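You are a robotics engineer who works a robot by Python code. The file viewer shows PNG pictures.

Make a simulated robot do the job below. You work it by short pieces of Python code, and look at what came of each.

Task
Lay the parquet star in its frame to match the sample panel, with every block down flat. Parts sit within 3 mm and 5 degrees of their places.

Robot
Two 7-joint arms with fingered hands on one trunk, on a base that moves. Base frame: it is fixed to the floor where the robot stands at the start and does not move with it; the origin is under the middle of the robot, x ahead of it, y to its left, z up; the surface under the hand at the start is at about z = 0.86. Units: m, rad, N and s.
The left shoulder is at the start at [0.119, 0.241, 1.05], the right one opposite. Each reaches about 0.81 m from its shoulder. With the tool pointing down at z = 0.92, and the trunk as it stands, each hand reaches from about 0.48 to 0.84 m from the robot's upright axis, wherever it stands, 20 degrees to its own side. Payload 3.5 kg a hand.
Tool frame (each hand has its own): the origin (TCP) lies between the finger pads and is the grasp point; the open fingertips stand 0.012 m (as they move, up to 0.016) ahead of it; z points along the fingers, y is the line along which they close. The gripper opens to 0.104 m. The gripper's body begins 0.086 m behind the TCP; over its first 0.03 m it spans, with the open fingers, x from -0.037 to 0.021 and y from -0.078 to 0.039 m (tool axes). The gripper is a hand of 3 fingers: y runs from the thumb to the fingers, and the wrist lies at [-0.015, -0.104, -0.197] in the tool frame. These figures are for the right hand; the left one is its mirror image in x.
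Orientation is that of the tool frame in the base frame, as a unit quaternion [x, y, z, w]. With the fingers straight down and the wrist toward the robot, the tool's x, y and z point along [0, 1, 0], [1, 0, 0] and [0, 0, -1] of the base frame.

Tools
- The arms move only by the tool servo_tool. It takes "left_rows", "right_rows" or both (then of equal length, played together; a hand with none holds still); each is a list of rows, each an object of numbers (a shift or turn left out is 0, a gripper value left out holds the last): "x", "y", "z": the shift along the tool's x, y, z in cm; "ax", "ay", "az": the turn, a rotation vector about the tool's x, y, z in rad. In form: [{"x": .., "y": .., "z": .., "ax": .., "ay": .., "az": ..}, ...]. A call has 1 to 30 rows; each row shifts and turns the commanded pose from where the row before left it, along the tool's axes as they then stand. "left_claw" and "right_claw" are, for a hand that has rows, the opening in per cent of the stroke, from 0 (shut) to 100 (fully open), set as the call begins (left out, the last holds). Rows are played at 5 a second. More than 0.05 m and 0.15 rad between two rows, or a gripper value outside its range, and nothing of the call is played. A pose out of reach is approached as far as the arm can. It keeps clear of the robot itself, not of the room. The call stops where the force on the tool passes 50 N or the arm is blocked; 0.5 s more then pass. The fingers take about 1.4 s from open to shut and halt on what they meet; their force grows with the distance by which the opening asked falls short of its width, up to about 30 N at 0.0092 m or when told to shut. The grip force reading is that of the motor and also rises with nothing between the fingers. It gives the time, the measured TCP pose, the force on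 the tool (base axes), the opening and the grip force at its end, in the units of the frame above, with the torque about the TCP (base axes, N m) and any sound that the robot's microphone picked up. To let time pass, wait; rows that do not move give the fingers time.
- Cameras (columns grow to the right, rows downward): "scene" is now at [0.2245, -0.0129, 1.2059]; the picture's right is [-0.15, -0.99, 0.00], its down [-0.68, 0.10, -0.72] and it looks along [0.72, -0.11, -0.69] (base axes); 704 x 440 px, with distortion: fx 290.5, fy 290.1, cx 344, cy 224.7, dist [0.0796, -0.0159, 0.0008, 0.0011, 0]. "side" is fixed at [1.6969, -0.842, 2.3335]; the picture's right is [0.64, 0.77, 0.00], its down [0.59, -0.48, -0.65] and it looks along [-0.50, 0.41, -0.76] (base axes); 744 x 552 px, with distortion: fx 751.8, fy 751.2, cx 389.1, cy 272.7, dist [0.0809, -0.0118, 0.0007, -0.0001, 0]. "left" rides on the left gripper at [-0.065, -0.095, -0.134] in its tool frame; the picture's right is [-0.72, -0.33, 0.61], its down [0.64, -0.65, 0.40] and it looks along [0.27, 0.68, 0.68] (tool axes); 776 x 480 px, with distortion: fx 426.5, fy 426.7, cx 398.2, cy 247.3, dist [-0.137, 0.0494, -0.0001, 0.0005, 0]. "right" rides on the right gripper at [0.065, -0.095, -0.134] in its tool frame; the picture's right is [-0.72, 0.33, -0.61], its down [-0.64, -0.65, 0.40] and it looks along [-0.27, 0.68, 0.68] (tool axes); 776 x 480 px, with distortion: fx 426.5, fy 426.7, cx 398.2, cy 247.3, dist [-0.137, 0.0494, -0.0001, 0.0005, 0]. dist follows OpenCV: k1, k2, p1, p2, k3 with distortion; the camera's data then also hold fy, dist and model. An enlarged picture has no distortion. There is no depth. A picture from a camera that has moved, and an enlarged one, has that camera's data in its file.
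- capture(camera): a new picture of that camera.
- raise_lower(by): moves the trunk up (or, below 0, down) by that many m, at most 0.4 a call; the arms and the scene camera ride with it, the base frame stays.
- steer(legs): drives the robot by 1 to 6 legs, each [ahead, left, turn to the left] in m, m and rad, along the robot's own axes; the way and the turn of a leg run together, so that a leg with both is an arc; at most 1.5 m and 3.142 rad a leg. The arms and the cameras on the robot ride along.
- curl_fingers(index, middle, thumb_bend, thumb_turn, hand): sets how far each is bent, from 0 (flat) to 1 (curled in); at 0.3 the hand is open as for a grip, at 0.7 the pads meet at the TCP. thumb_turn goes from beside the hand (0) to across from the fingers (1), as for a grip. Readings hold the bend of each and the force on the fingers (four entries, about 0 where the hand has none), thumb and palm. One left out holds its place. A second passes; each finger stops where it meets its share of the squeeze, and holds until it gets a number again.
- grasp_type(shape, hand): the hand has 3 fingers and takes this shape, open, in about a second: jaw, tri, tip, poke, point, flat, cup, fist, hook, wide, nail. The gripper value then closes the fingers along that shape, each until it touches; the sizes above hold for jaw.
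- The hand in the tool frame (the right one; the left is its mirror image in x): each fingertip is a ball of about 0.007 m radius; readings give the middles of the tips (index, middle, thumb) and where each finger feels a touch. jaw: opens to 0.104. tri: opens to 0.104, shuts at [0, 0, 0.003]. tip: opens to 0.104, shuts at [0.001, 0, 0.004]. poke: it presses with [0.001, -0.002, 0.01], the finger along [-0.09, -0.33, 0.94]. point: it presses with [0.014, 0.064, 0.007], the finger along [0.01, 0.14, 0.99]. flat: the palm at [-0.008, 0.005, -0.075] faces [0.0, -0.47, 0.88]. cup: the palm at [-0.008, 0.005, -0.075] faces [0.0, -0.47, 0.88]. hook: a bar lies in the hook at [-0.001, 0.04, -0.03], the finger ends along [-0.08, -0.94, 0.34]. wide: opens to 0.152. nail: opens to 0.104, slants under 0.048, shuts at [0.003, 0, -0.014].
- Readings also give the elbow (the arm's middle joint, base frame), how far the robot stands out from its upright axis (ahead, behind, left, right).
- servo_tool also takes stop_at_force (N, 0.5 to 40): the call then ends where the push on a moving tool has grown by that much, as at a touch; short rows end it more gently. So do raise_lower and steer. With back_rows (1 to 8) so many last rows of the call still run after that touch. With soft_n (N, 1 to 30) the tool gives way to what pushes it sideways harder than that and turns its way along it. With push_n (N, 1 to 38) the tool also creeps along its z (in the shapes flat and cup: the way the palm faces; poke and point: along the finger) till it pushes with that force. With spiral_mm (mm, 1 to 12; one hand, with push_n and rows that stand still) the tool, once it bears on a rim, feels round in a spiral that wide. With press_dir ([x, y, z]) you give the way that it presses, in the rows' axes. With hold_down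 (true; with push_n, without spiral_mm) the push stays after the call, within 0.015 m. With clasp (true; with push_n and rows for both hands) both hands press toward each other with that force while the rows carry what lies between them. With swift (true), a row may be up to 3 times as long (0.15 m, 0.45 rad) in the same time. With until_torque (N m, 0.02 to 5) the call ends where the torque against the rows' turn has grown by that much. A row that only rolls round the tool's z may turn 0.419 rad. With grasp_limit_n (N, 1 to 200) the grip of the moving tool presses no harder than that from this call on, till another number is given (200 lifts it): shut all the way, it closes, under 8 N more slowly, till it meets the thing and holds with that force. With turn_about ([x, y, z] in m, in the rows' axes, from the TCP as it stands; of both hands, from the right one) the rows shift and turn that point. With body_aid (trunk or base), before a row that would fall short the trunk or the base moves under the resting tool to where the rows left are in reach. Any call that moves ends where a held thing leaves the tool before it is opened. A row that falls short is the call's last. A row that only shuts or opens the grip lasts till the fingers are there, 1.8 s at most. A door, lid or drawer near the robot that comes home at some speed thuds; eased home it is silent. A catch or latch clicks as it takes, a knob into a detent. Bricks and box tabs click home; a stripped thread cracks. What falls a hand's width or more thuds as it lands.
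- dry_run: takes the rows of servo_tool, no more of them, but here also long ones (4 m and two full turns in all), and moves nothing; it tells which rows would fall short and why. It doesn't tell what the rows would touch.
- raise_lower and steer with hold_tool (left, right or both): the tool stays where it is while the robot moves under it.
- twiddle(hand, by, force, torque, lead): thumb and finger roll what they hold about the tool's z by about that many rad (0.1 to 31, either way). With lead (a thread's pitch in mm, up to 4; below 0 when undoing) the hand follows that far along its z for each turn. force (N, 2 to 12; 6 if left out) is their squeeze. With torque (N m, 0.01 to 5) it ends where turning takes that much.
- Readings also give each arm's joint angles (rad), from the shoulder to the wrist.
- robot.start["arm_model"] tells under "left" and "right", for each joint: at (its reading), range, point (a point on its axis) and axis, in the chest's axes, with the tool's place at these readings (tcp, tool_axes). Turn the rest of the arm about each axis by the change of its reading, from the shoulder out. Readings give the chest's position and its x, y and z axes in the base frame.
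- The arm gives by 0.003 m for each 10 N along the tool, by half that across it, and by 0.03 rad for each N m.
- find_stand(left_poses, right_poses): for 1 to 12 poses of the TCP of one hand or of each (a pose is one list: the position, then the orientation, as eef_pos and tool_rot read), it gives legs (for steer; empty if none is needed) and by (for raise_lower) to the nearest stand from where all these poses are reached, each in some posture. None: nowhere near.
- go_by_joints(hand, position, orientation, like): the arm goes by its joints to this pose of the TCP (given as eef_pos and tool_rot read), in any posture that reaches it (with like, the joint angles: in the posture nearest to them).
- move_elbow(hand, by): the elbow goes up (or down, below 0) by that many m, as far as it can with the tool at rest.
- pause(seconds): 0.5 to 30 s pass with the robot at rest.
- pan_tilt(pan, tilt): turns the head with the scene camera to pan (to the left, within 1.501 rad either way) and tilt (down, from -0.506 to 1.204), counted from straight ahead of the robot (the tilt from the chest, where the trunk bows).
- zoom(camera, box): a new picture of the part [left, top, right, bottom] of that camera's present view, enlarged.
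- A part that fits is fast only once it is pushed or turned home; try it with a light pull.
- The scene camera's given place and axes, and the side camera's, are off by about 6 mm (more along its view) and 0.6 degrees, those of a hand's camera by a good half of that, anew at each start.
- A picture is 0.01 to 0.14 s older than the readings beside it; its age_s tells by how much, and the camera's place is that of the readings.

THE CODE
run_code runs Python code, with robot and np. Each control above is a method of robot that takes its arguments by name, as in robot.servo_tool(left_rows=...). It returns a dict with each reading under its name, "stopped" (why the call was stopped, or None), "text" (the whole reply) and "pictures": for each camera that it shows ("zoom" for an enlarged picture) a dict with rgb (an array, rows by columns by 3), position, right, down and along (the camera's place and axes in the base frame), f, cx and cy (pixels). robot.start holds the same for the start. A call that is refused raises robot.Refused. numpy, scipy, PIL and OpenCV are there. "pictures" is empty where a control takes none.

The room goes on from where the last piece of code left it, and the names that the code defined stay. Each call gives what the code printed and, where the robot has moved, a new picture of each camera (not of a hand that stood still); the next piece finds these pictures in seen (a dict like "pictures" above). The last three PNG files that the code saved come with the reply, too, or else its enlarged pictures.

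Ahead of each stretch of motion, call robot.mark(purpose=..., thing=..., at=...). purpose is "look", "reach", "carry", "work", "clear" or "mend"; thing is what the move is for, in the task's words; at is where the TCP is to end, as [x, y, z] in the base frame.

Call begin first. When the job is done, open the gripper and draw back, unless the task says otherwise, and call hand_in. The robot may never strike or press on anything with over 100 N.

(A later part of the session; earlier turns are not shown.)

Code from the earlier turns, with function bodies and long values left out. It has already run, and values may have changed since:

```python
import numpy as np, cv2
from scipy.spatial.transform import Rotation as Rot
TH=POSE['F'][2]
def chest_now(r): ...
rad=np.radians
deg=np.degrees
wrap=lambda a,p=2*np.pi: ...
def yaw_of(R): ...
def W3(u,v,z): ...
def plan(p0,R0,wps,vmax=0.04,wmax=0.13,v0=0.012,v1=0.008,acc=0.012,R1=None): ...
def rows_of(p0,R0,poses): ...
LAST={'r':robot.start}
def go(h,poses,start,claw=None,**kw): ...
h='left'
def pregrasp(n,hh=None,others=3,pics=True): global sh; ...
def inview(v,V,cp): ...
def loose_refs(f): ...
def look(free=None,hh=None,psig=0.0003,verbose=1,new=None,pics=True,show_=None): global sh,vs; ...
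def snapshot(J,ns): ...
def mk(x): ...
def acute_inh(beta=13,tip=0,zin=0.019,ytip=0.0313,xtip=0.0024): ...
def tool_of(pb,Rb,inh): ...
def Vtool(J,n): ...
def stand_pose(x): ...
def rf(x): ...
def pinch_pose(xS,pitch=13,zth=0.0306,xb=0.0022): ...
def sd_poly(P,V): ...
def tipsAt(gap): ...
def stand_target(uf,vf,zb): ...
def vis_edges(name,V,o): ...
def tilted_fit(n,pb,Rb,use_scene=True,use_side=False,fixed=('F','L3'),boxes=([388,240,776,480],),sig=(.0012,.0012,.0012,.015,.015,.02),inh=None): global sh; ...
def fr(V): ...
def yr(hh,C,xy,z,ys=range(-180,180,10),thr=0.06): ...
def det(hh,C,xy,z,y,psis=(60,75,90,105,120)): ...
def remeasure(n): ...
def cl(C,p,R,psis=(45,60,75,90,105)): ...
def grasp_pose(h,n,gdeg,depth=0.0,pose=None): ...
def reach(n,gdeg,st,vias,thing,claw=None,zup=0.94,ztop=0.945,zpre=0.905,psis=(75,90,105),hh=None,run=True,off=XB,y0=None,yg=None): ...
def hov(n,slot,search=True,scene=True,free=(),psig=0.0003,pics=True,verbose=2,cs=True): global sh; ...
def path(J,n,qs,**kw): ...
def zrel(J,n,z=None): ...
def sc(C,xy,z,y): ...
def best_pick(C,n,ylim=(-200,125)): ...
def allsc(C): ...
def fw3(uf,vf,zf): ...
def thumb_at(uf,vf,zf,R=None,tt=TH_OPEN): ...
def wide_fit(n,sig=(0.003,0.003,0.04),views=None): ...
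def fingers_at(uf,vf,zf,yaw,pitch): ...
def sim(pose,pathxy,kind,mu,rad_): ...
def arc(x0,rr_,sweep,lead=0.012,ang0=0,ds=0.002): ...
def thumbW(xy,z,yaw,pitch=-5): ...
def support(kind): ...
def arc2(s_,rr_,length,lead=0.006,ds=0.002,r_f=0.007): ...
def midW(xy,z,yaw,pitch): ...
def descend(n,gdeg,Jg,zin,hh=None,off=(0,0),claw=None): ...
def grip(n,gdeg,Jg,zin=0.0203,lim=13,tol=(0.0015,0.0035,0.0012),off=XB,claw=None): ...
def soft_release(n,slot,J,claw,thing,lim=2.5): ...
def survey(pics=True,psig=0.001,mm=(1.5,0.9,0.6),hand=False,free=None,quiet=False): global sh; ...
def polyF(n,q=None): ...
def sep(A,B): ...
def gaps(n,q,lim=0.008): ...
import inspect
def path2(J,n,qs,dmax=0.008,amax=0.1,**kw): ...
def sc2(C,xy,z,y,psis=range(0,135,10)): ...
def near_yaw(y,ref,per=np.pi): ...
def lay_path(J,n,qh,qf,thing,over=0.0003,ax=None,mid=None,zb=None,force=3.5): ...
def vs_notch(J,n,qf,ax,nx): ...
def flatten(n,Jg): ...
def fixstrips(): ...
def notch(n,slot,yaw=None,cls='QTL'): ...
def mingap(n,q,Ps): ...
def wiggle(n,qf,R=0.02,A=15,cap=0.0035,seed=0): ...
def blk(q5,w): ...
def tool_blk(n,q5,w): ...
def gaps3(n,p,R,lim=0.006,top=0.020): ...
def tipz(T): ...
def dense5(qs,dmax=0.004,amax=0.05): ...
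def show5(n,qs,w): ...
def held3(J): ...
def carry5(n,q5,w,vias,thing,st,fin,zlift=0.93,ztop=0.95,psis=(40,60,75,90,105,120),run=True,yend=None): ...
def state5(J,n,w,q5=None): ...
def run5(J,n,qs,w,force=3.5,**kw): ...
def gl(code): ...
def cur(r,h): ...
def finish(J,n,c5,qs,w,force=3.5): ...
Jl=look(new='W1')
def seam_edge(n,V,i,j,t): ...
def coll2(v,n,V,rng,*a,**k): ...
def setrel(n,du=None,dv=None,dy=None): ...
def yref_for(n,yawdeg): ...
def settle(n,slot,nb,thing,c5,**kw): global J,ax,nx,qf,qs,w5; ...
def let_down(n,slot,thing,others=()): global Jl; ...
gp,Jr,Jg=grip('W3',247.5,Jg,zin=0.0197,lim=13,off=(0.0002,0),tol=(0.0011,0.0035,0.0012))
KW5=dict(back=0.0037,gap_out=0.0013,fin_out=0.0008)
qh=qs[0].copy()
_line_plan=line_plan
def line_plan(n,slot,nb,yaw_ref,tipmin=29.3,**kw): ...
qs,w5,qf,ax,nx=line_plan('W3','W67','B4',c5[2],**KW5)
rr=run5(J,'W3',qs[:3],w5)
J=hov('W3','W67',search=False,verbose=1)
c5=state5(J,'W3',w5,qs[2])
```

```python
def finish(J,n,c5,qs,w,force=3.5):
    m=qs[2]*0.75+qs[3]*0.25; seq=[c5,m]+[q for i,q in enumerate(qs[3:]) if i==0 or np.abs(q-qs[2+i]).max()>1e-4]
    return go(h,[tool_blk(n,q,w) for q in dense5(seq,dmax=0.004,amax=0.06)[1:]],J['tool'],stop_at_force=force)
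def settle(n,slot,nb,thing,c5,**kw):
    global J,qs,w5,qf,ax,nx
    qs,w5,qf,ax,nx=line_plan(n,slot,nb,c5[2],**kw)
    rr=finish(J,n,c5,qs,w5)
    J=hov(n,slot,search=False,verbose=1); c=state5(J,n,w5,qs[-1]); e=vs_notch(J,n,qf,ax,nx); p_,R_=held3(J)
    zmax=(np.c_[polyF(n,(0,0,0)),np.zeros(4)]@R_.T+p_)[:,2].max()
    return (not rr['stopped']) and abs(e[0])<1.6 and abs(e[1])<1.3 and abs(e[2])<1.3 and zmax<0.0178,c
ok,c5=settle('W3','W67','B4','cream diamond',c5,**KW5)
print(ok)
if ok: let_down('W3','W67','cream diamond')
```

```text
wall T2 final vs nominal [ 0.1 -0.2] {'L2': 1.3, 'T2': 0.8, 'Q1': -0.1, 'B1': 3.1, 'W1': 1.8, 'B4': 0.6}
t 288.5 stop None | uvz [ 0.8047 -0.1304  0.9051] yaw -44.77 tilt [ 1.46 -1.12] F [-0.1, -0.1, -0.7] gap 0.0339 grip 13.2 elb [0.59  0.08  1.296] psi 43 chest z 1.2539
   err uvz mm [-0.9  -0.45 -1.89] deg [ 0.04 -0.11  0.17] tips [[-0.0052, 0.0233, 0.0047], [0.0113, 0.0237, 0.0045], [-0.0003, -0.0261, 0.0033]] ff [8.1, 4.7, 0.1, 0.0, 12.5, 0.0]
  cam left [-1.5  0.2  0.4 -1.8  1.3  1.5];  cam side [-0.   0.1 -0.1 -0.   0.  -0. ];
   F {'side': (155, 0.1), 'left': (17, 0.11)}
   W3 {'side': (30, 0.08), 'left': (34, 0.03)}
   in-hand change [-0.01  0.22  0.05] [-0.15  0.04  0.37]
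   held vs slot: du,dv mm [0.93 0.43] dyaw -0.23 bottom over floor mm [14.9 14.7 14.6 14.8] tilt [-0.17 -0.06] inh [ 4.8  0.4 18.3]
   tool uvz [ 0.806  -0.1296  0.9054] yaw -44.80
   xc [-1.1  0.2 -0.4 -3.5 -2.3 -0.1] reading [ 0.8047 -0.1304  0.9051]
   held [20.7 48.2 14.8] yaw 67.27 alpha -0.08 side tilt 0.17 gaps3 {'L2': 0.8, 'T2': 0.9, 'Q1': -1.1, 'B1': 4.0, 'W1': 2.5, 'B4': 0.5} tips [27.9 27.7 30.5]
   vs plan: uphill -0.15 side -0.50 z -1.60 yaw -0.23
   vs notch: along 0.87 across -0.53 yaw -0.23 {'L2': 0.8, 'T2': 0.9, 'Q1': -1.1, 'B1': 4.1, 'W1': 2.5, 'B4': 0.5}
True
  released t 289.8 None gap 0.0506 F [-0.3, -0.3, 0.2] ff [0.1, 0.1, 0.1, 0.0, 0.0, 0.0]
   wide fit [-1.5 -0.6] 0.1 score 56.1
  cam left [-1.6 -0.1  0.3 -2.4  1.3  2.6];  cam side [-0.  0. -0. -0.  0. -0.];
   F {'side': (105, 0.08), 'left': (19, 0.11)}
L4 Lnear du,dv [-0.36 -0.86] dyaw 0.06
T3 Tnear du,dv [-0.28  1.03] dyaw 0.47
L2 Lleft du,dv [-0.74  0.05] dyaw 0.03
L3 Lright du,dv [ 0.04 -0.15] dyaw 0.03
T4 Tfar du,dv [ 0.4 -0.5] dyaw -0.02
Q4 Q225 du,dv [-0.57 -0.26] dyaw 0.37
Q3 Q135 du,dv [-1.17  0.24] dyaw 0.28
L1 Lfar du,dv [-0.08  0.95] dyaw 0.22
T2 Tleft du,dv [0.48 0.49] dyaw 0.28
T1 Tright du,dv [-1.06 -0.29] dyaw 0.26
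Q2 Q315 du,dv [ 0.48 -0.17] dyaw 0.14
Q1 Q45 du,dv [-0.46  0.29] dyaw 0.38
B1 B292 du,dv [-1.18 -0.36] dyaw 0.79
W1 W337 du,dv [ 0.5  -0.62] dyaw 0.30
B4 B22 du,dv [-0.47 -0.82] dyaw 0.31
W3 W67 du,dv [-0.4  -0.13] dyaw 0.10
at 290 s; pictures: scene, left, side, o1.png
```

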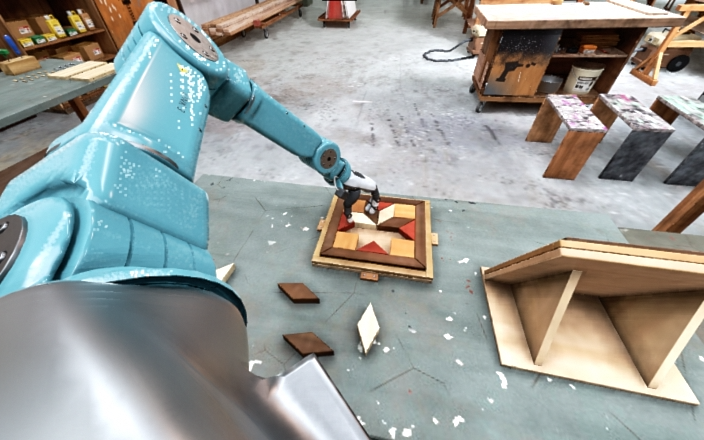

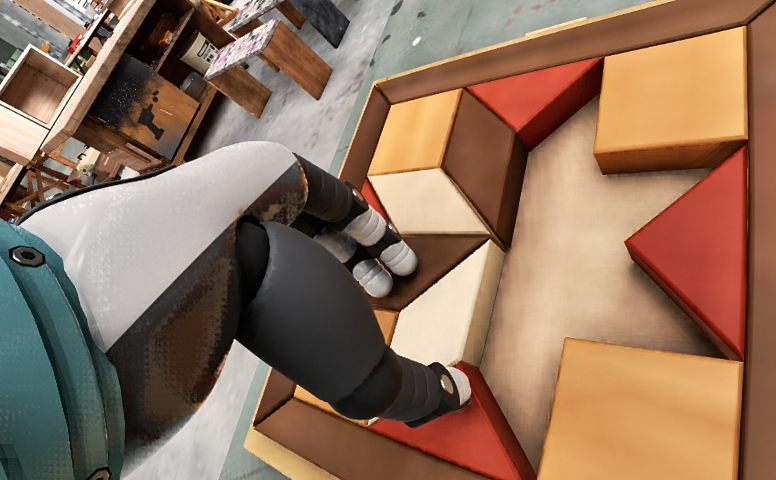

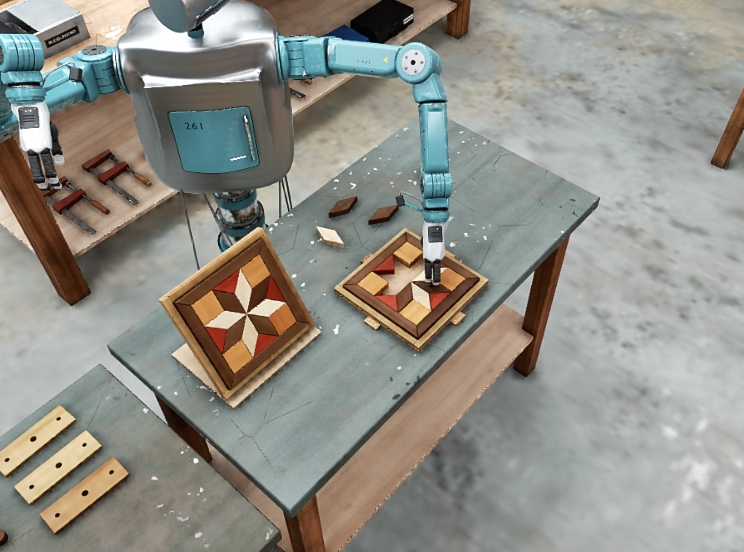

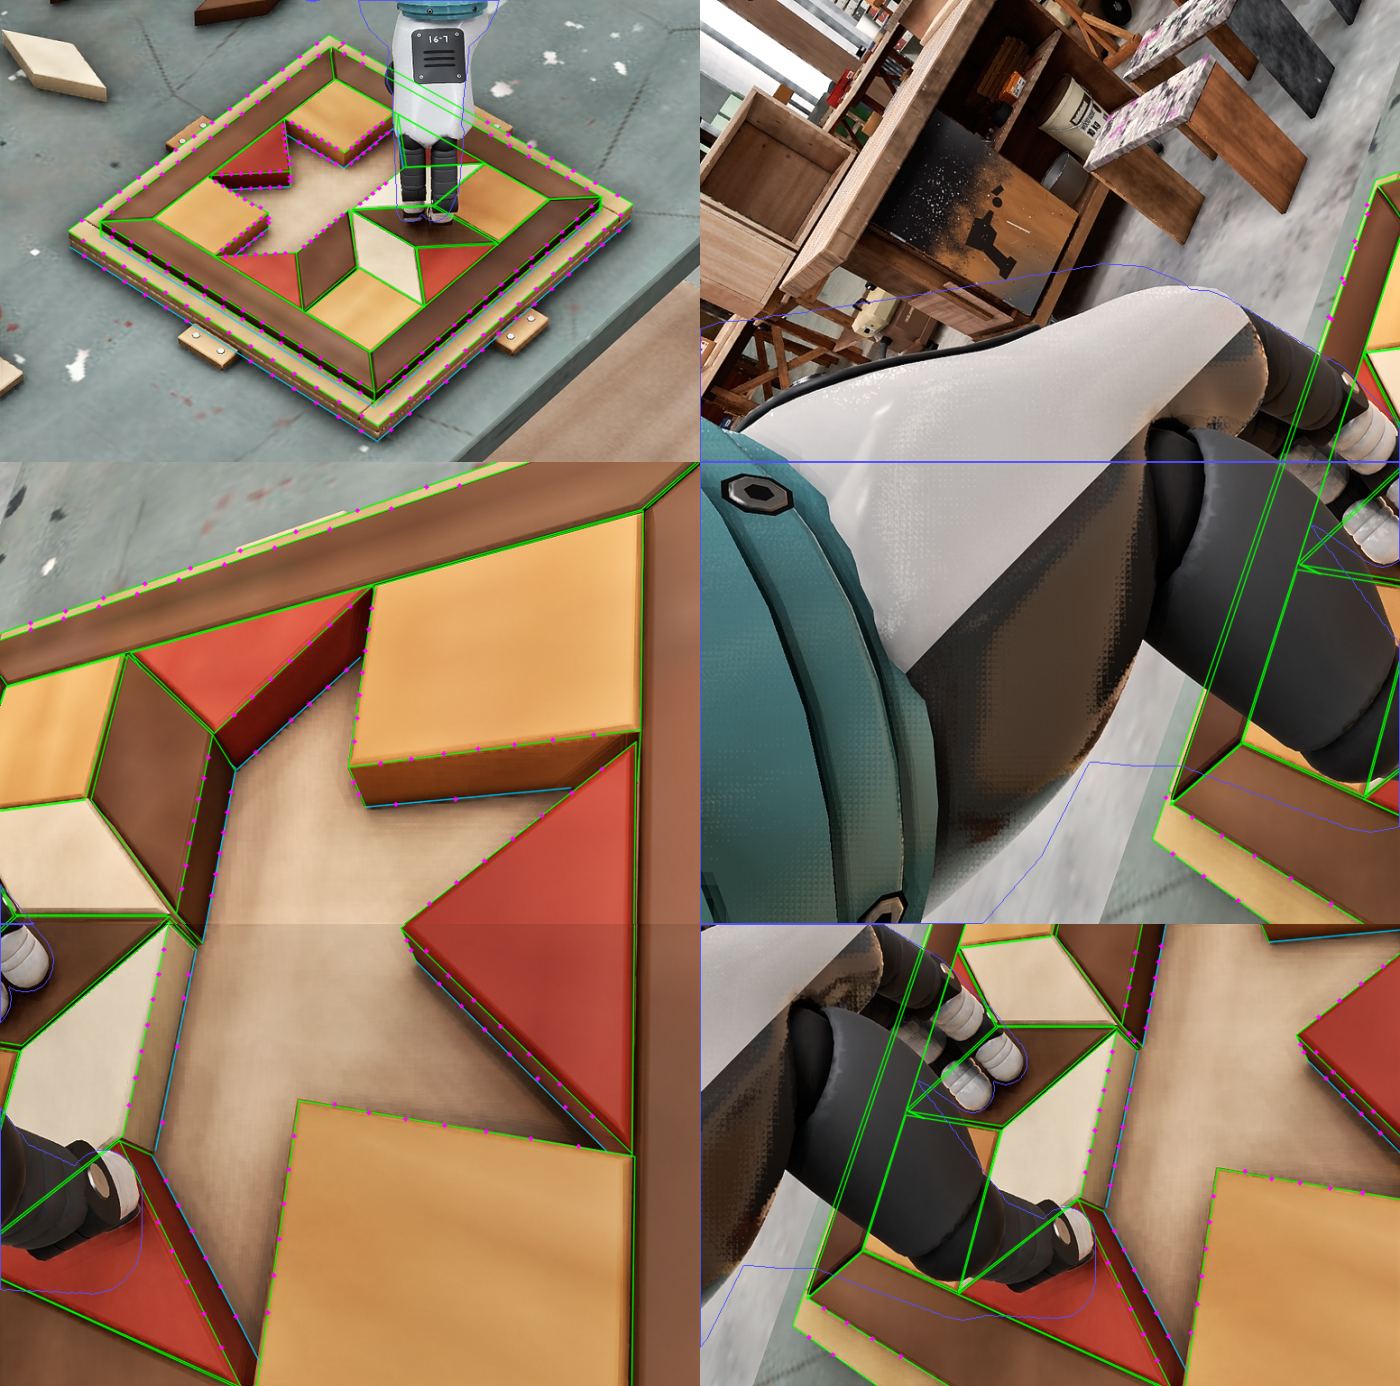

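```python
st=Jl['tool']
print('B2 -35'); reach('B2',247.5,st,[],'brown diamond',off=(0,0),psis=(40,75,90,105,120),run=False)
print('B2 10'); reach('B2',292.5,st,[],'brown diamond',off=(0,0),psis=(40,75,90,105,120),run=False)
print('B3 -29'); reach('B3',247.5,st,[],'brown diamond',off=(0,0),psis=(40,75,90,105,120),run=False)
print('B3 -164'); reach('B3',112.5,st,[(0.63,-0.1,0.96,-105)],'brown diamond',off=(0,0),psis=(40,75,90,105,120),run=False)
print('B2 -170'); reach('B2',112.5,st,[(0.68,-0.08,0.96,-107)],'brown diamond',off=(0,0),psis=(40,75,90,105,120),run=False)
print('W4 -111'); reach('W4',247.5,st,[(0.66,-0.16,0.96,-78)],'cream diamond',off=(0,0),psis=(40,75,90,105,120),run=False)
print(LAST['r']["left joints allow a turn about the tool's z of"],LAST['r']['left_joint angles'])
```

```text
B2 -35
11 rows; hand-sample 0.284; reach 0.234..0.460 margin [-1.97 -0.53 -0.02 -0.   -0.  ] arm clear [0.343 0.259 0.205 0.152 0.101]
   grip yaw -35.0
NOT RUN every row is in reach
left fingertips at the last pose, as now bent (base frame): [[0.593, 0.038, 0.875], [0.6, 0.054, 0.875], [0.535, 0.073, 0.875]]
B2 10
12 rows; hand-sample 0.284; reach 0.201..0.460 margin [-0.53 -0.7  -0.13 -0.13 -0.13] arm clear [0.326 0.25  0.2   0.15  0.104]
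   grip yaw 10.0
NOT RUN left hand would fall short: row 9, 10 (row 9: joint 4 at its end (1 is at the shoulder); short by 0.027 m and 0.105 rad; the last pose is in reach with the trunk moved by 0.05 m; with body_aid the robot looks for a place from which the rows are in reach)
left fingertips at the last pose, as now bent (base frame): [[0.6, 0.072, 0.875], [0.594, 0.088, 0.875], [0.535, 0.055, 0.876]]
B3 -29
13 rows; hand-sample 0.268; reach 0.147..0.460 margin [-1.82 -0.75 -0.32 -0.32 -0.32] arm clear [0.276 0.216 0.186 0.155 0.11 ]
   grip yaw -29.4
NOT RUN left hand would fall short: row 8, 9, 10, 11 (row 8: joint 4 at its end (1 is at the shoulder); short by 0.018 m and 0.017 rad; the last pose is in reach with the trunk moved by 0.05 m; with body_aid the robot looks for a place from which the rows are in reach)
left fingertips at the last pose, as now bent (base frame): [[0.501, -0.026, 0.875], [0.507, -0.01, 0.875], [0.44, 0.002, 0.876]]
B3 -164
21 rows; hand-sample 0.253; reach 0.292..0.460 margin [-0.56 -1.22  0.22  0.22  0.12] arm clear [0.285 0.267 0.211 0.155 0.103]
   grip yaw -164.4
NOT RUN every row is in reach
left fingertips at the last pose, as now bent (base frame): [[0.441, -0.016, 0.875], [0.448, -0.031, 0.875], [0.504, 0.007, 0.876]]
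B2 -170
21 rows; hand-sample 0.273; reach 0.386..0.460 margin [-0.57 -1.81  0.36  0.15 -0.07] arm clear [0.336 0.267 0.216 0.164 0.116]
   grip yaw -170.0
NOT RUN every row is in reach
left fingertips at the last pose, as now bent (base frame): [[0.534, 0.055, 0.875], [0.539, 0.039, 0.875], [0.599, 0.072, 0.876]]
W4 -111
14 rows; hand-sample 0.187; reach 0.289..0.461 margin [-0.57 -1.63  0.21  0.21  0.21] arm clear [0.262 0.262 0.211 0.155 0.103]
   grip yaw -111.0
NOT RUN every row is in reach
left fingertips at the last pose, as now bent (base frame): [[0.523, -0.13, 0.876], [0.54, -0.133, 0.876], [0.542, -0.066, 0.877]]
[0.175, -0.349] [-0.953, 2.012, 0.236, 1.499, 2.073, -0.15, -0.096]
at 290 s; pictures: scene, side
```

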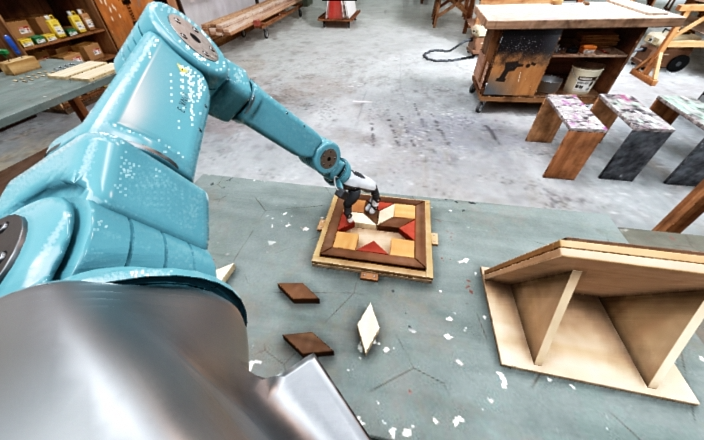

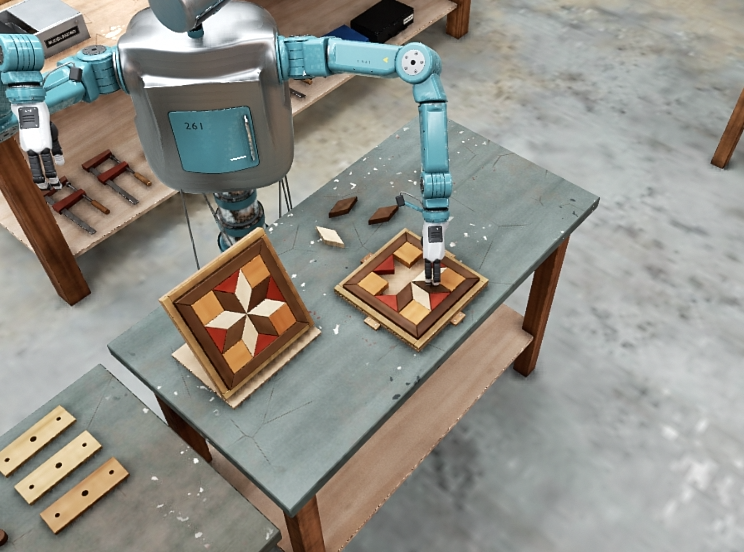

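```python
rr=reach('B2',247.5,st,[(0.68,-0.075,0.942,-40)],'brown diamond',off=(0.0002,0),ztop=0.922,psis=(40,75,90,105,120))
if rr: Jg=pregrasp('B2')
```

```text
11 rows; hand-sample 0.284; reach 0.241..0.460 margin [-1.82 -0.55  0.01  0.02  0.02] arm clear [0.343 0.259 0.205 0.152 0.101]
   grip yaw -35.0
t 292.4 stop None | uvz [ 0.5655 -0.0353  0.9043] yaw -35.27 tilt [-0.47 -0.26] F [0.0, 0.5, -0.6] gap 0.0509 grip 0.1 elb [0.573 0.064 1.366] psi -2 chest z 1.2552
   err uvz mm [-0.53  0.47 -0.72] deg [-0.44 -0.31 -0.25] tips [[-0.006, 0.0326, 0.0029], [0.011, 0.0333, 0.0031], [0.0, -0.034, 0.003]] ff [0.0, 0.1, 0.0, 0.0, 0.0, 0.0]
  cam left [-0.1 -0.7  0.5 -3.1  2.2  1.5];
   B3 {'left': (28, 0.04)}
   W4 {'left': (44, 0.25)}
   Q3 {'left': (16, 0.11)}
   B2 {'left': (50, 0.08)}
   B2 coarse [ 0.4 -0.5  0.9 -3.2  1.3  1.6] moved [-0.01 -0.02] 0.13 tool [ 0.5656 -0.0356  0.9039] cam [ 0.5655 -0.0353  0.9043] eef [ 0.5671 -0.0345  0.9037]
at 292 s; pictures: scene, left, side, o1.png
```

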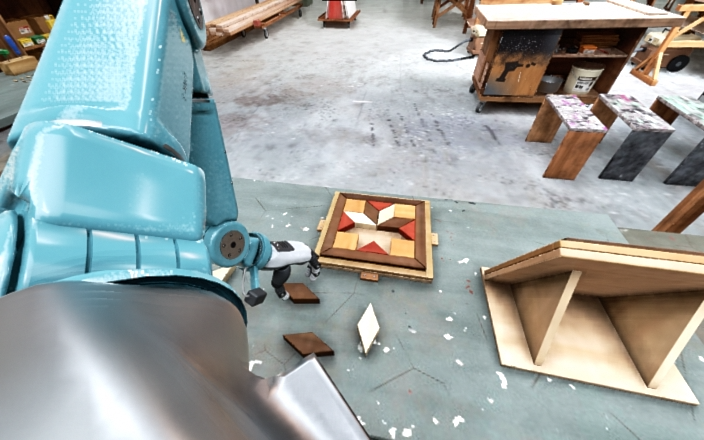

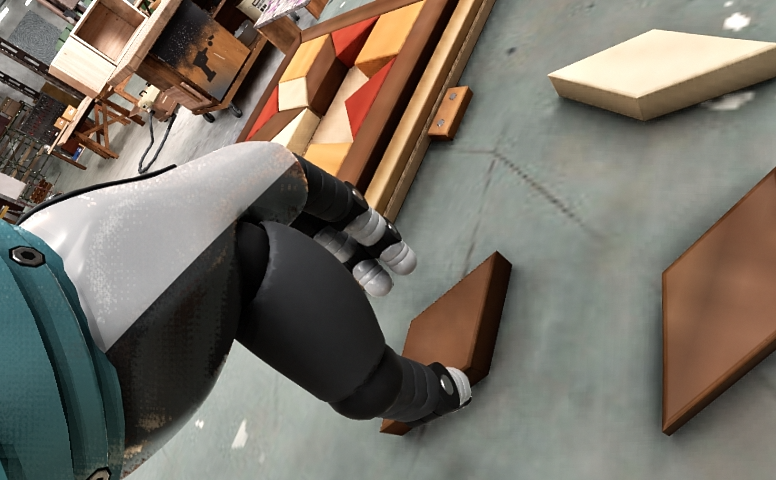

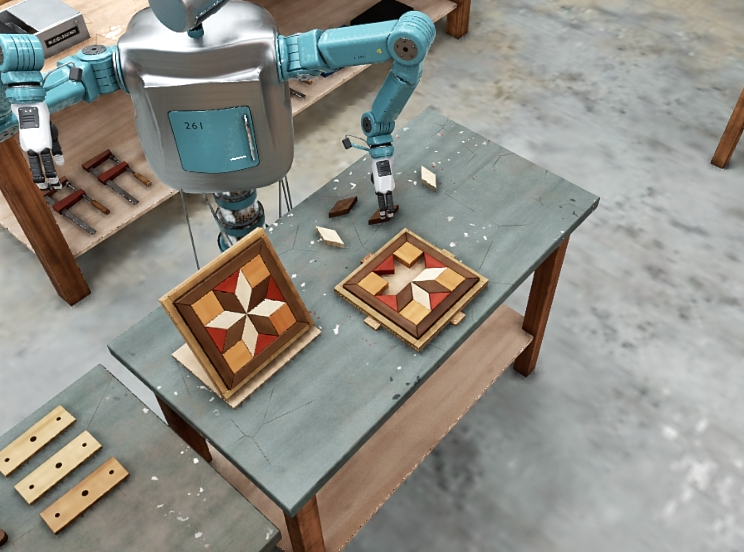

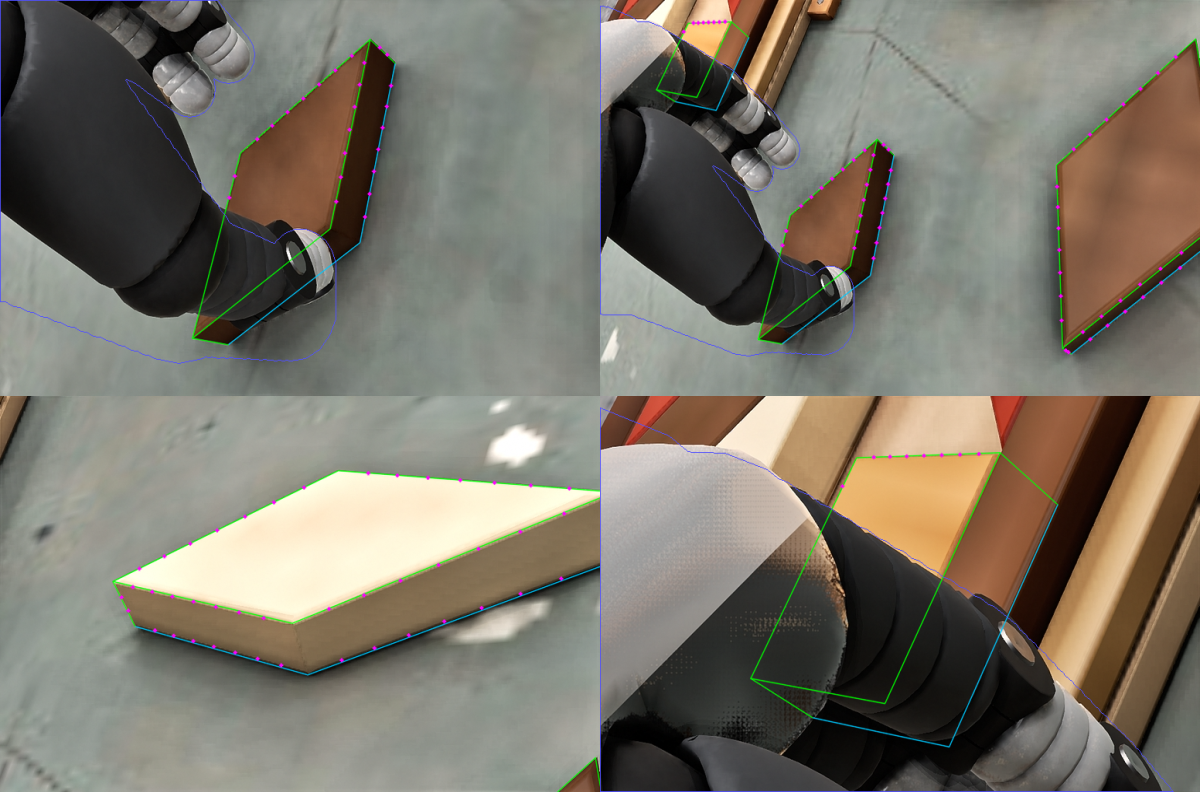

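```python
gp,Jr,Jg=grip('B2',247.5,Jg,zin=0.0200,lim=13,off=(0.0002,0),tol=(0.0011,0.0035,0.001))
if Jg:
    flatten('B2',Jg)
    Js=survey(mm=(1.5,0.9,0.6),free=['T2','Q3','W3','B1','T1','T3','Q4'],psig=0.0007,pics=False)
    KW5=dict(back=0.003,gap_out=0.0013,fin_out=0.001)
    qs,w5,qf,ax,nx=line_plan('B2','B112','W3',yref_for('B2',0),**KW5); show5('B2',qs,w5)
```

```text
t 293.7 stop None | uvz [ 0.567  -0.0369  0.881 ] yaw -34.85 tilt [-0.14  0.1 ] F [1.1, 0.6, -0.1] gap 0.0509 grip 0.0 elb [0.58  0.082 1.341] psi 2 chest z 1.2552
   err uvz mm [ 0.99 -1.06  0.73] deg [ 0.03 -0.17  0.04] tips [[-0.006, 0.0326, 0.0029], [0.011, 0.0333, 0.0031], [0.0, -0.034, 0.003]] ff [0.0, 0.1, 0.0, 0.0, 0.0, 0.1]
   at grip: off in tool xyz mm [-0.66  0.78 -1.38] yaw 0.17
   corrected [ 0.41 -0.17  0.38]
  closed t 295.6 gap 0.0346 grip 13.2 ff [7.3, 4.1, 0.0, 0.0, 11.3, 0.0] F [0.2, 1.0, -0.2] 
   tips [[-0.0065, 0.0236, 0.0046], [0.011, 0.0238, 0.0045], [0.0002, -0.0246, 0.0033]] touch [[-0.0055, 0.0194, 0.0039], [0.0118, 0.0189, 0.0036], [0.0, -0.0211, 0.0026]]
   coarse [-0.2  2.  -0.2] [-0.4 -0.3 -0.9] score 17.8
   in hand [ 4.7  0.4 19.5] before 19.6 block z 0.9 tilt [0.46 0.64]
  cam scene [-0.4  0.6  1.1  0.5 -0.6 -0. ];  cam side [-0.1  0.2 -0.2  0.   0.   0. ];
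   F {'scene': (127, 0.11), 'side': (220, 0.09)}
L4 Lnear du,dv [-0.36 -0.86] dyaw 0.06
T3 Tnear du,dv [-0.59  1.09] dyaw 0.62
L2 Lleft du,dv [-0.74  0.05] dyaw 0.03
L3 Lright du,dv [ 0.04 -0.15] dyaw 0.03
T4 Tfar du,dv [ 0.4 -0.5] dyaw -0.02
Q4 Q225 du,dv [-0.6  -0.15] dyaw 0.36
Q3 Q135 du,dv [-0.73  0.17] dyaw -0.18
L1 Lfar du,dv [-0.08  0.95] dyaw 0.22
T2 Tleft du,dv [0.44 0.45] dyaw 0.56
T1 Tright du,dv [-1.08 -0.27] dyaw 0.26
Q2 Q315 du,dv [ 0.48 -0.17] dyaw 0.14
Q1 Q45 du,dv [-0.46  0.29] dyaw 0.38
B1 B292 du,dv [-1.3  -0.34] dyaw 0.92
W1 W337 du,dv [ 0.5  -0.62] dyaw 0.30
B4 B22 du,dv [-0.47 -0.82] dyaw 0.31
W3 W67 du,dv [-0.16 -0.13] dyaw 0.07
wall Q3 final vs nominal [-0.3  1.2] {'L2': -0.1, 'Q3': 1.0, 'T2': 0.4, 'B1': 3.2, 'W1': 3.2, 'B4': 2.7, 'W3': 0.8}
  [-23.6  46.2  26.7] [112.5   9. ] {} tips [37.7 37.8 46.6]
  [-23.6  46.2  22.7] [112.5   9. ] {'T2': 5.5, 'B1': 2.6, 'W1': 5.5, 'B4': 4.8, 'W3': 4.5} tips [33.7 33.8 42.6]
  [-23.6  46.2  18.7] [112.5   9. ] {'T2': 4.9, 'B1': 2.0, 'W1': 4.9, 'B4': 4.1, 'W3': 3.9} tips [29.7 29.8 38.6]
  [-19.8  46.2  18.7] [112.5   9. ] {'T2': 2.2, 'B1': 1.3, 'W1': 1.1, 'B4': 0.3, 'W3': 0.1} tips [29.7 29.8 38.6]
  [-19.8  46.2  18. ] [112.5   6.8] {'L2': 5.1, 'Q3': 3.8, 'T2': 2.1, 'B1': 1.3, 'W1': 1.1, 'B4': 0.4, 'W3': 0.1} tips [29.9 30.1 37. ]
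  [-19.8  46.2  17.2] [112.5   4.5] {'L2': 2.7, 'Q3': 1.4, 'T2': 2.0, 'B1': 1.4, 'W1': 1.2, 'B4': 0.5, 'W3': 0.2} tips [30.1 30.3 35.3]
  [-19.8  46.2  16.5] [112.5   2.2] {'L2': 2.7, 'Q3': 1.3, 'T2': 2.1, 'B1': 1.4, 'W1': 1.4, 'B4': 0.6, 'W3': 0.3} tips [30.3 30.5 33.6]
  [-19.8  46.2  15.7] [112.5   0. ] {'L2': 2.7, 'Q3': 1.3, 'T2': 2.1, 'B1': 1.4, 'W1': 1.5, 'B4': 0.8, 'W3': 0.5} tips [30.4 30.6 31.9]
  [-19.8  46.2  14.6] [112.5   0. ] {'L2': 2.7, 'Q3': 1.3, 'T2': 2.1, 'B1': 1.4, 'W1': 1.5, 'B4': 0.8, 'W3': 0.5} tips [29.3 29.5 30.7]
  [-20.1  49.5  14.6] [112.5   0. ] {'L2': -0.6, 'Q3': 1.0, 'T2': 0.0, 'B1': 3.6, 'W1': 3.7, 'B4': 3.0, 'W3': 0.8} tips [29.3 29.5 30.7]
at 296 s; pictures: scene, left, side, o2.png
```

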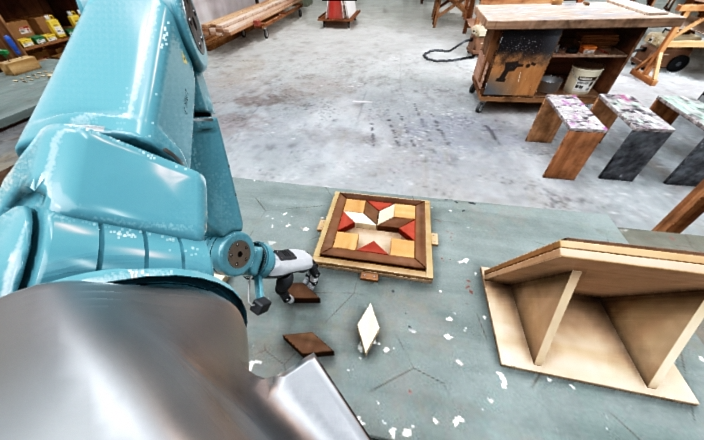

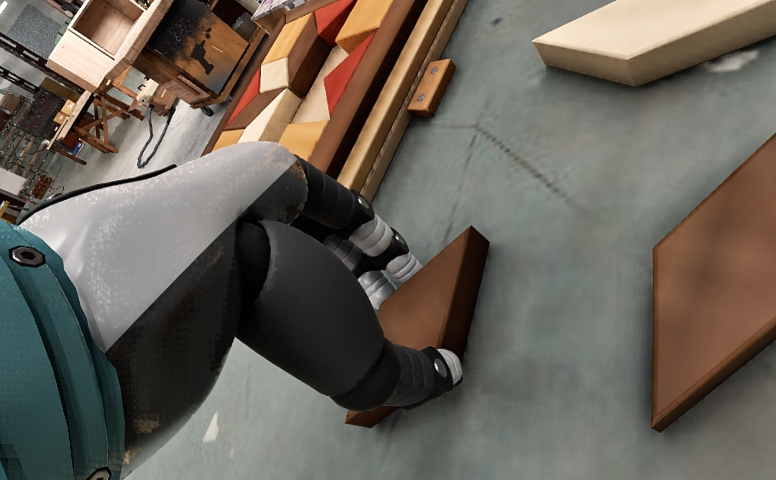

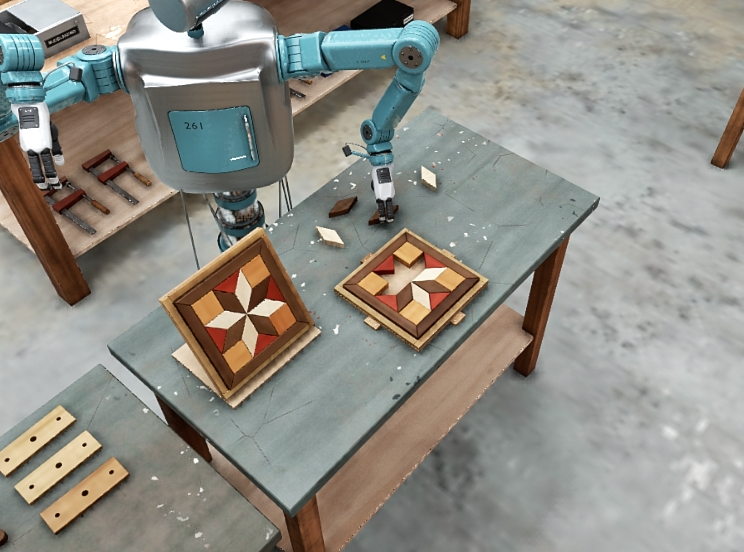

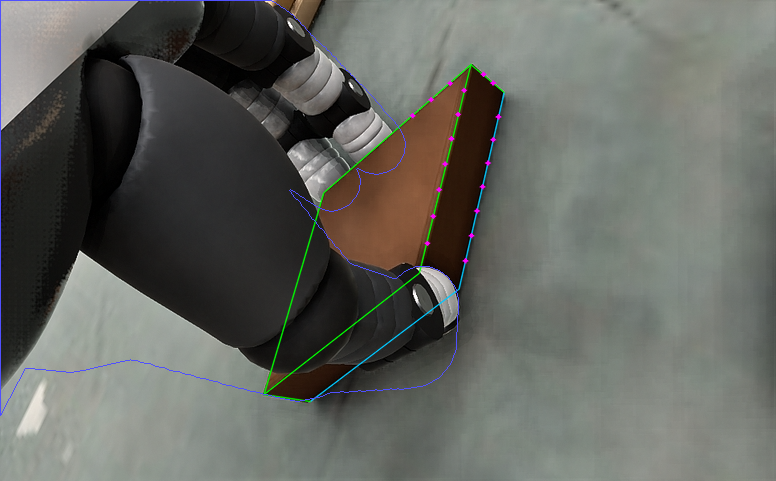

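```python
KW5=dict(back=0.0025,lat=0.0022,gap_out=0.0013,fin_out=0.001)
qs,w5,qf,ax,nx=line_plan('B2','B112','W3',yref_for('B2',0),**KW5)
qh=qs[0].copy(); qh[3]+=0.004
rr=carry5('B2',qh,w5,[(0.635,-0.065,0.95,-26)],'brown diamond',Jg['tool'],qs[-1],zlift=0.918)
if rr:
    J=hov('B2','B112',verbose=1); c5=state5(J,'B2',w5,qh)
```

```text
wall Q3 final vs nominal [-0.3  1.2] {'L2': -0.1, 'Q3': 1.0, 'T2': 0.4, 'B1': 3.2, 'W1': 3.2, 'B4': 2.7, 'W3': 0.8}
11 rows; hand-sample 0.219; reach 0.243..0.413 margin [-1.81 -1.87 -0.76  0.02  0.03  0.03] arm clear [0.262 0.262 0.247 0.197 0.146 0.099]
NOT RUN left hand would fall short: row 6, 7, 8, 9, 10, 11, 12 (row 6: joint 2, 5 at its end (1 is at the shoulder); short by 0.008 m and 0.017 rad; another posture of the arm reaches the last pose; with body_aid the robot looks for a place from which the rows are in reach)
left fingertips at the last pose, as now bent (base frame): [[0.805, -0.002, 0.901], [0.802, 0.015, 0.901], [0.756, -0.005, 0.902]]
at 296 s; pictures: scene, side
```

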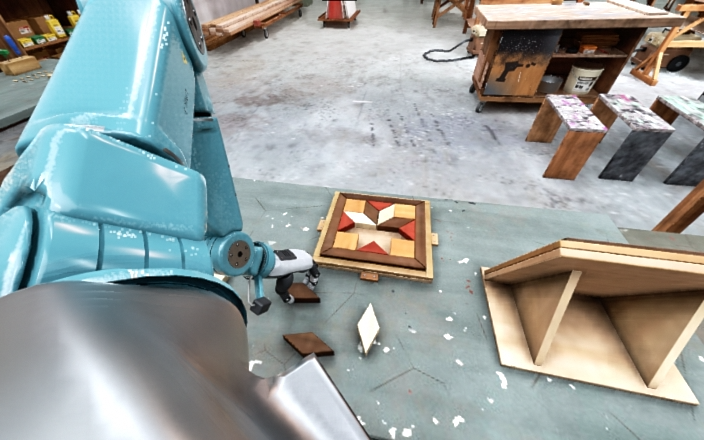

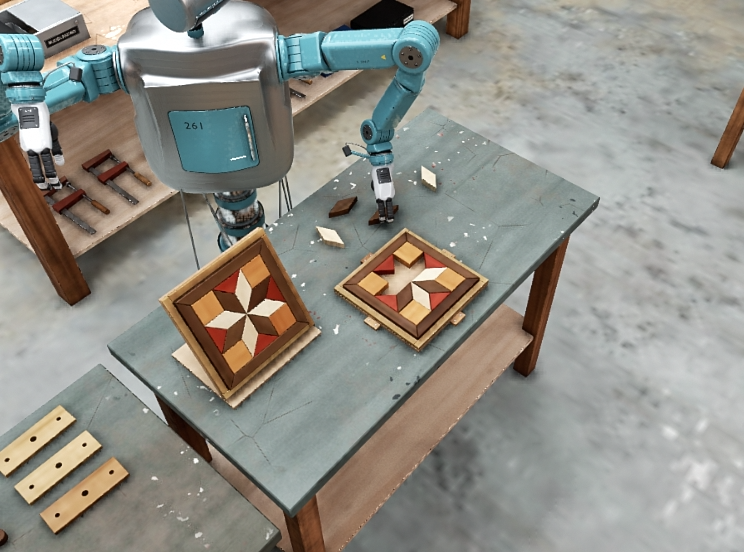

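```python
print(LAST['r']['left_joint angles'],[j['range'] for j in robot.start['arm_model']['left']['joints']] if 'joints' in robot.start['arm_model']['left'] else robot.start['arm_model']['left'])
def dry5(n,q5,w,vias,st,fin,zlift=0.918,ztop=0.95):
    y0=yaw_of(st[1]); hp,hR=tool_blk(n,q5,w); yS=y0+wrap(yaw_of(hR)-y0)
    wp=[np.r_[st[0][:2],zlift,y0]]+[np.r_[W3(a,b,c),TH+rad(d)] for a,b,c,d in vias]+[np.r_[hp[:2],max(ztop,hp[2]+0.025),yS],np.r_[hp,yS]]
    poses=plan(*st,wp,v0=0.006,v1=0.006,acc=0.010,R1=hR); Tf=tool_blk(n,fin,w)
    return len(poses),robot.dry_run(**{h+'_rows':rows_of(*st,poses[-29:]+[Tf])})['text'].split('\n')[0][:230]
for vias in ([(0.635,-0.04,0.95,-35),(0.75,-0.08,0.95,-30)],[(0.635,-0.03,0.95,-35),(0.76,-0.06,0.95,-15)],[(0.635,-0.065,0.95,-40),(0.76,-0.12,0.95,-35)],[(0.635,-0.03,0.95,-35),(0.80,-0.08,0.95,-25)]):
    print(vias,dry5('B2',qh,w5,vias,Jg['tool'],qs[-1]))
```

```text
[-0.716, 2.136, -0.663, 2.407, 2.482, 0.953, -0.489] {'at': [2.34642, 0.69115, -1.04912, 1.82771, 1.5612, -2.0101, 1.10375], 'range': [[-1.15192, 2.96706], [-0.40143, 2.56563], [-2.56563, 2.56563], [0.03491, 2.51327], [-2.86234, 2.86234], [-2.00713, 2.00713], [-3.00197, 3.00197]], 'point': [[0.02, 0.1735, 0.0], [0.02, 0.2405, 0.0], [0.0698, 0.2982, 0.0488], [0.1873, 0.4136, 0.184], [0.1944, 0.3544, 0.2562], [0.1763, 0.2014, 0.3663], [0.2203, 0.2014, 0.3333]], 'axis': [[0.0, -1.0, 0.0], [-0.7001, 0.0, 0.714], [-0.5502, -0.6374, -0.5395], [0.8338, -0.384, -0.3967], [0.0956, 0.8081, -0.5812], [-0.5357, -0.4503, -0.7143], [-0.8, -0.0001, 0.6]], 'slides': [False, False, False, False, False, False, False], 'tcp': [0.3314, 0.1863, 0.2058], 'tool_axes': [[-0.0001, 1.0, 0.0], [0.9606, 0.0001, 0.2778], [0.2778, 0.0, -0.9606]]}
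[(0.635, -0.04, 0.95, -35), (0.75, -0.08, 0.95, -30)] (14, 'left hand would fall short: row 10, 11, 12, 13, 14, 15 (row 10: joint 2, 5 at its end (1 is at the shoulder); short by 0.01 m and 0.087 rad; another posture of the arm reaches the last pose; with body_aid the robot looks for a pla')
[(0.635, -0.03, 0.95, -35), (0.76, -0.06, 0.95, -15)] (12, 'left hand would fall short: row 9, 10, 11, 12, 13 (row 9: joint 2, 5 at its end (1 is at the shoulder); short by 0.029 m and 0.105 rad; another posture of the arm reaches the last pose; with body_aid the robot looks for a place fr')
[(0.635, -0.065, 0.95, -40), (0.76, -0.12, 0.95, -35)] (15, 'left hand would fall short: row 11, 12, 13, 14, 15, 16 (row 11: joint 2, 5 at its end (1 is at the shoulder); short by 0.005 m and 0.14 rad; another posture of the arm reaches the last pose; with body_aid the robot looks for a pla')
[(0.635, -0.03, 0.95, -35), (0.8, -0.08, 0.95, -25)] (14, 'left hand would fall short: row 10, 11, 12, 13, 14, 15 (row 10: joint 2, 5 at its end (1 is at the shoulder); short by 0.005 m and 0.035 rad; another posture of the arm reaches the last pose; with body_aid the robot looks for a pl')
at 296 s; pictures: scene, side
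```

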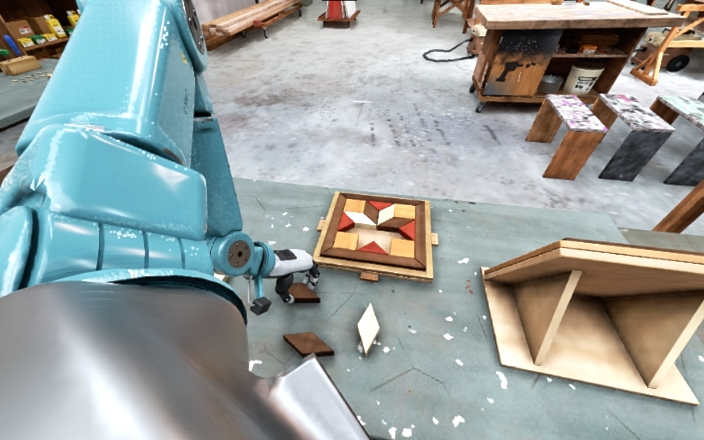

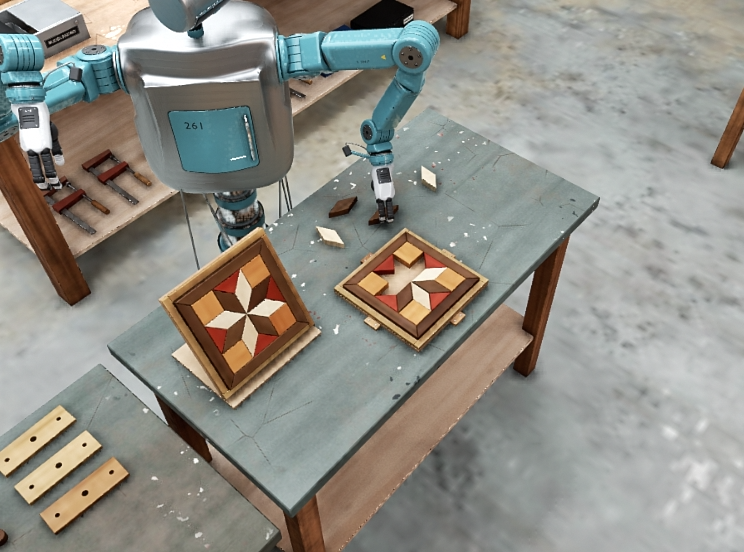

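```python
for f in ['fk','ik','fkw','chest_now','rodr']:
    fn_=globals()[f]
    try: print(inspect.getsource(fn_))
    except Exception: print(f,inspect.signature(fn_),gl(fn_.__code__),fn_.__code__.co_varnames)
AM=robot.start['arm_model']['left']; AT=np.array(AM['at']); RG=np.array(AM['range']); PTS=np.array(AM['point']); AXS=np.array(AM['axis']); AXS/=np.linalg.norm(AXS,axis=1)[:,None]
rr=LAST['r']; print([k for k in rr if 'chest' in k])
def fk7(q,Cp,CR):
    R=np.eye(3); t=np.zeros(3); ax_=[];pt_=[]
    for i in range(7):
        ax_.append(R@AXS[i]); pt_.append(R@PTS[i]+t); Ri=Rot.from_rotvec(AXS[i]*(q[i]-AT[i])).as_matrix(); t=t+R@(PTS[i]-Ri@PTS[i]); R=R@Ri
    p=R@np.array(AM['tcp'])+t; RT=R@np.array(AM['tool_axes']).T; ax_=np.array(ax_); pt_=np.array(pt_)
    Jm=np.r_[CR@np.cross(ax_,p-pt_).T,CR@ax_.T]
    return Cp+CR@p,CR@RT,Jm,Cp+CR@pt_[3]
Cc=chest_now(rr); print(Cc)
p_,R_,Jm,E_=fk7(rr['left_joint angles'],*Cc); print(p_,rr['left_eef_pos'],E_,rr['left_elbow'],deg(Rot.from_matrix(R_@cur(rr,h)[1].T).as_rotvec()))
```

```text
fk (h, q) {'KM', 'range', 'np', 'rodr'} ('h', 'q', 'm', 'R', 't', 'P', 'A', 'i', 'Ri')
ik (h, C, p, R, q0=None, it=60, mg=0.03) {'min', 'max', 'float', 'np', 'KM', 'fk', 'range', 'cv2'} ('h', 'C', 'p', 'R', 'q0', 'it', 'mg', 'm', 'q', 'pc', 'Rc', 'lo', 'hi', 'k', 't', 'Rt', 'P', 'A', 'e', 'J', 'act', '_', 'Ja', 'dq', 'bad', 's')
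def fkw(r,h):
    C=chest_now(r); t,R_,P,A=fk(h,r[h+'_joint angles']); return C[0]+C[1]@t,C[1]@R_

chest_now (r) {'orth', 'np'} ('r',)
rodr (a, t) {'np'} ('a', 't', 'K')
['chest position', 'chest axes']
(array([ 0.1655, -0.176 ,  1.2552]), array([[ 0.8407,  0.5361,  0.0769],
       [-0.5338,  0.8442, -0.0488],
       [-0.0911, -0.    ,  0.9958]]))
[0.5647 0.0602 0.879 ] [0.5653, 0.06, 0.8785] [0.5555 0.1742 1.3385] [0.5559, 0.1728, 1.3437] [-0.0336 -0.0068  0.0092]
at 296 s; pictures: none, as the robot has not moved
```

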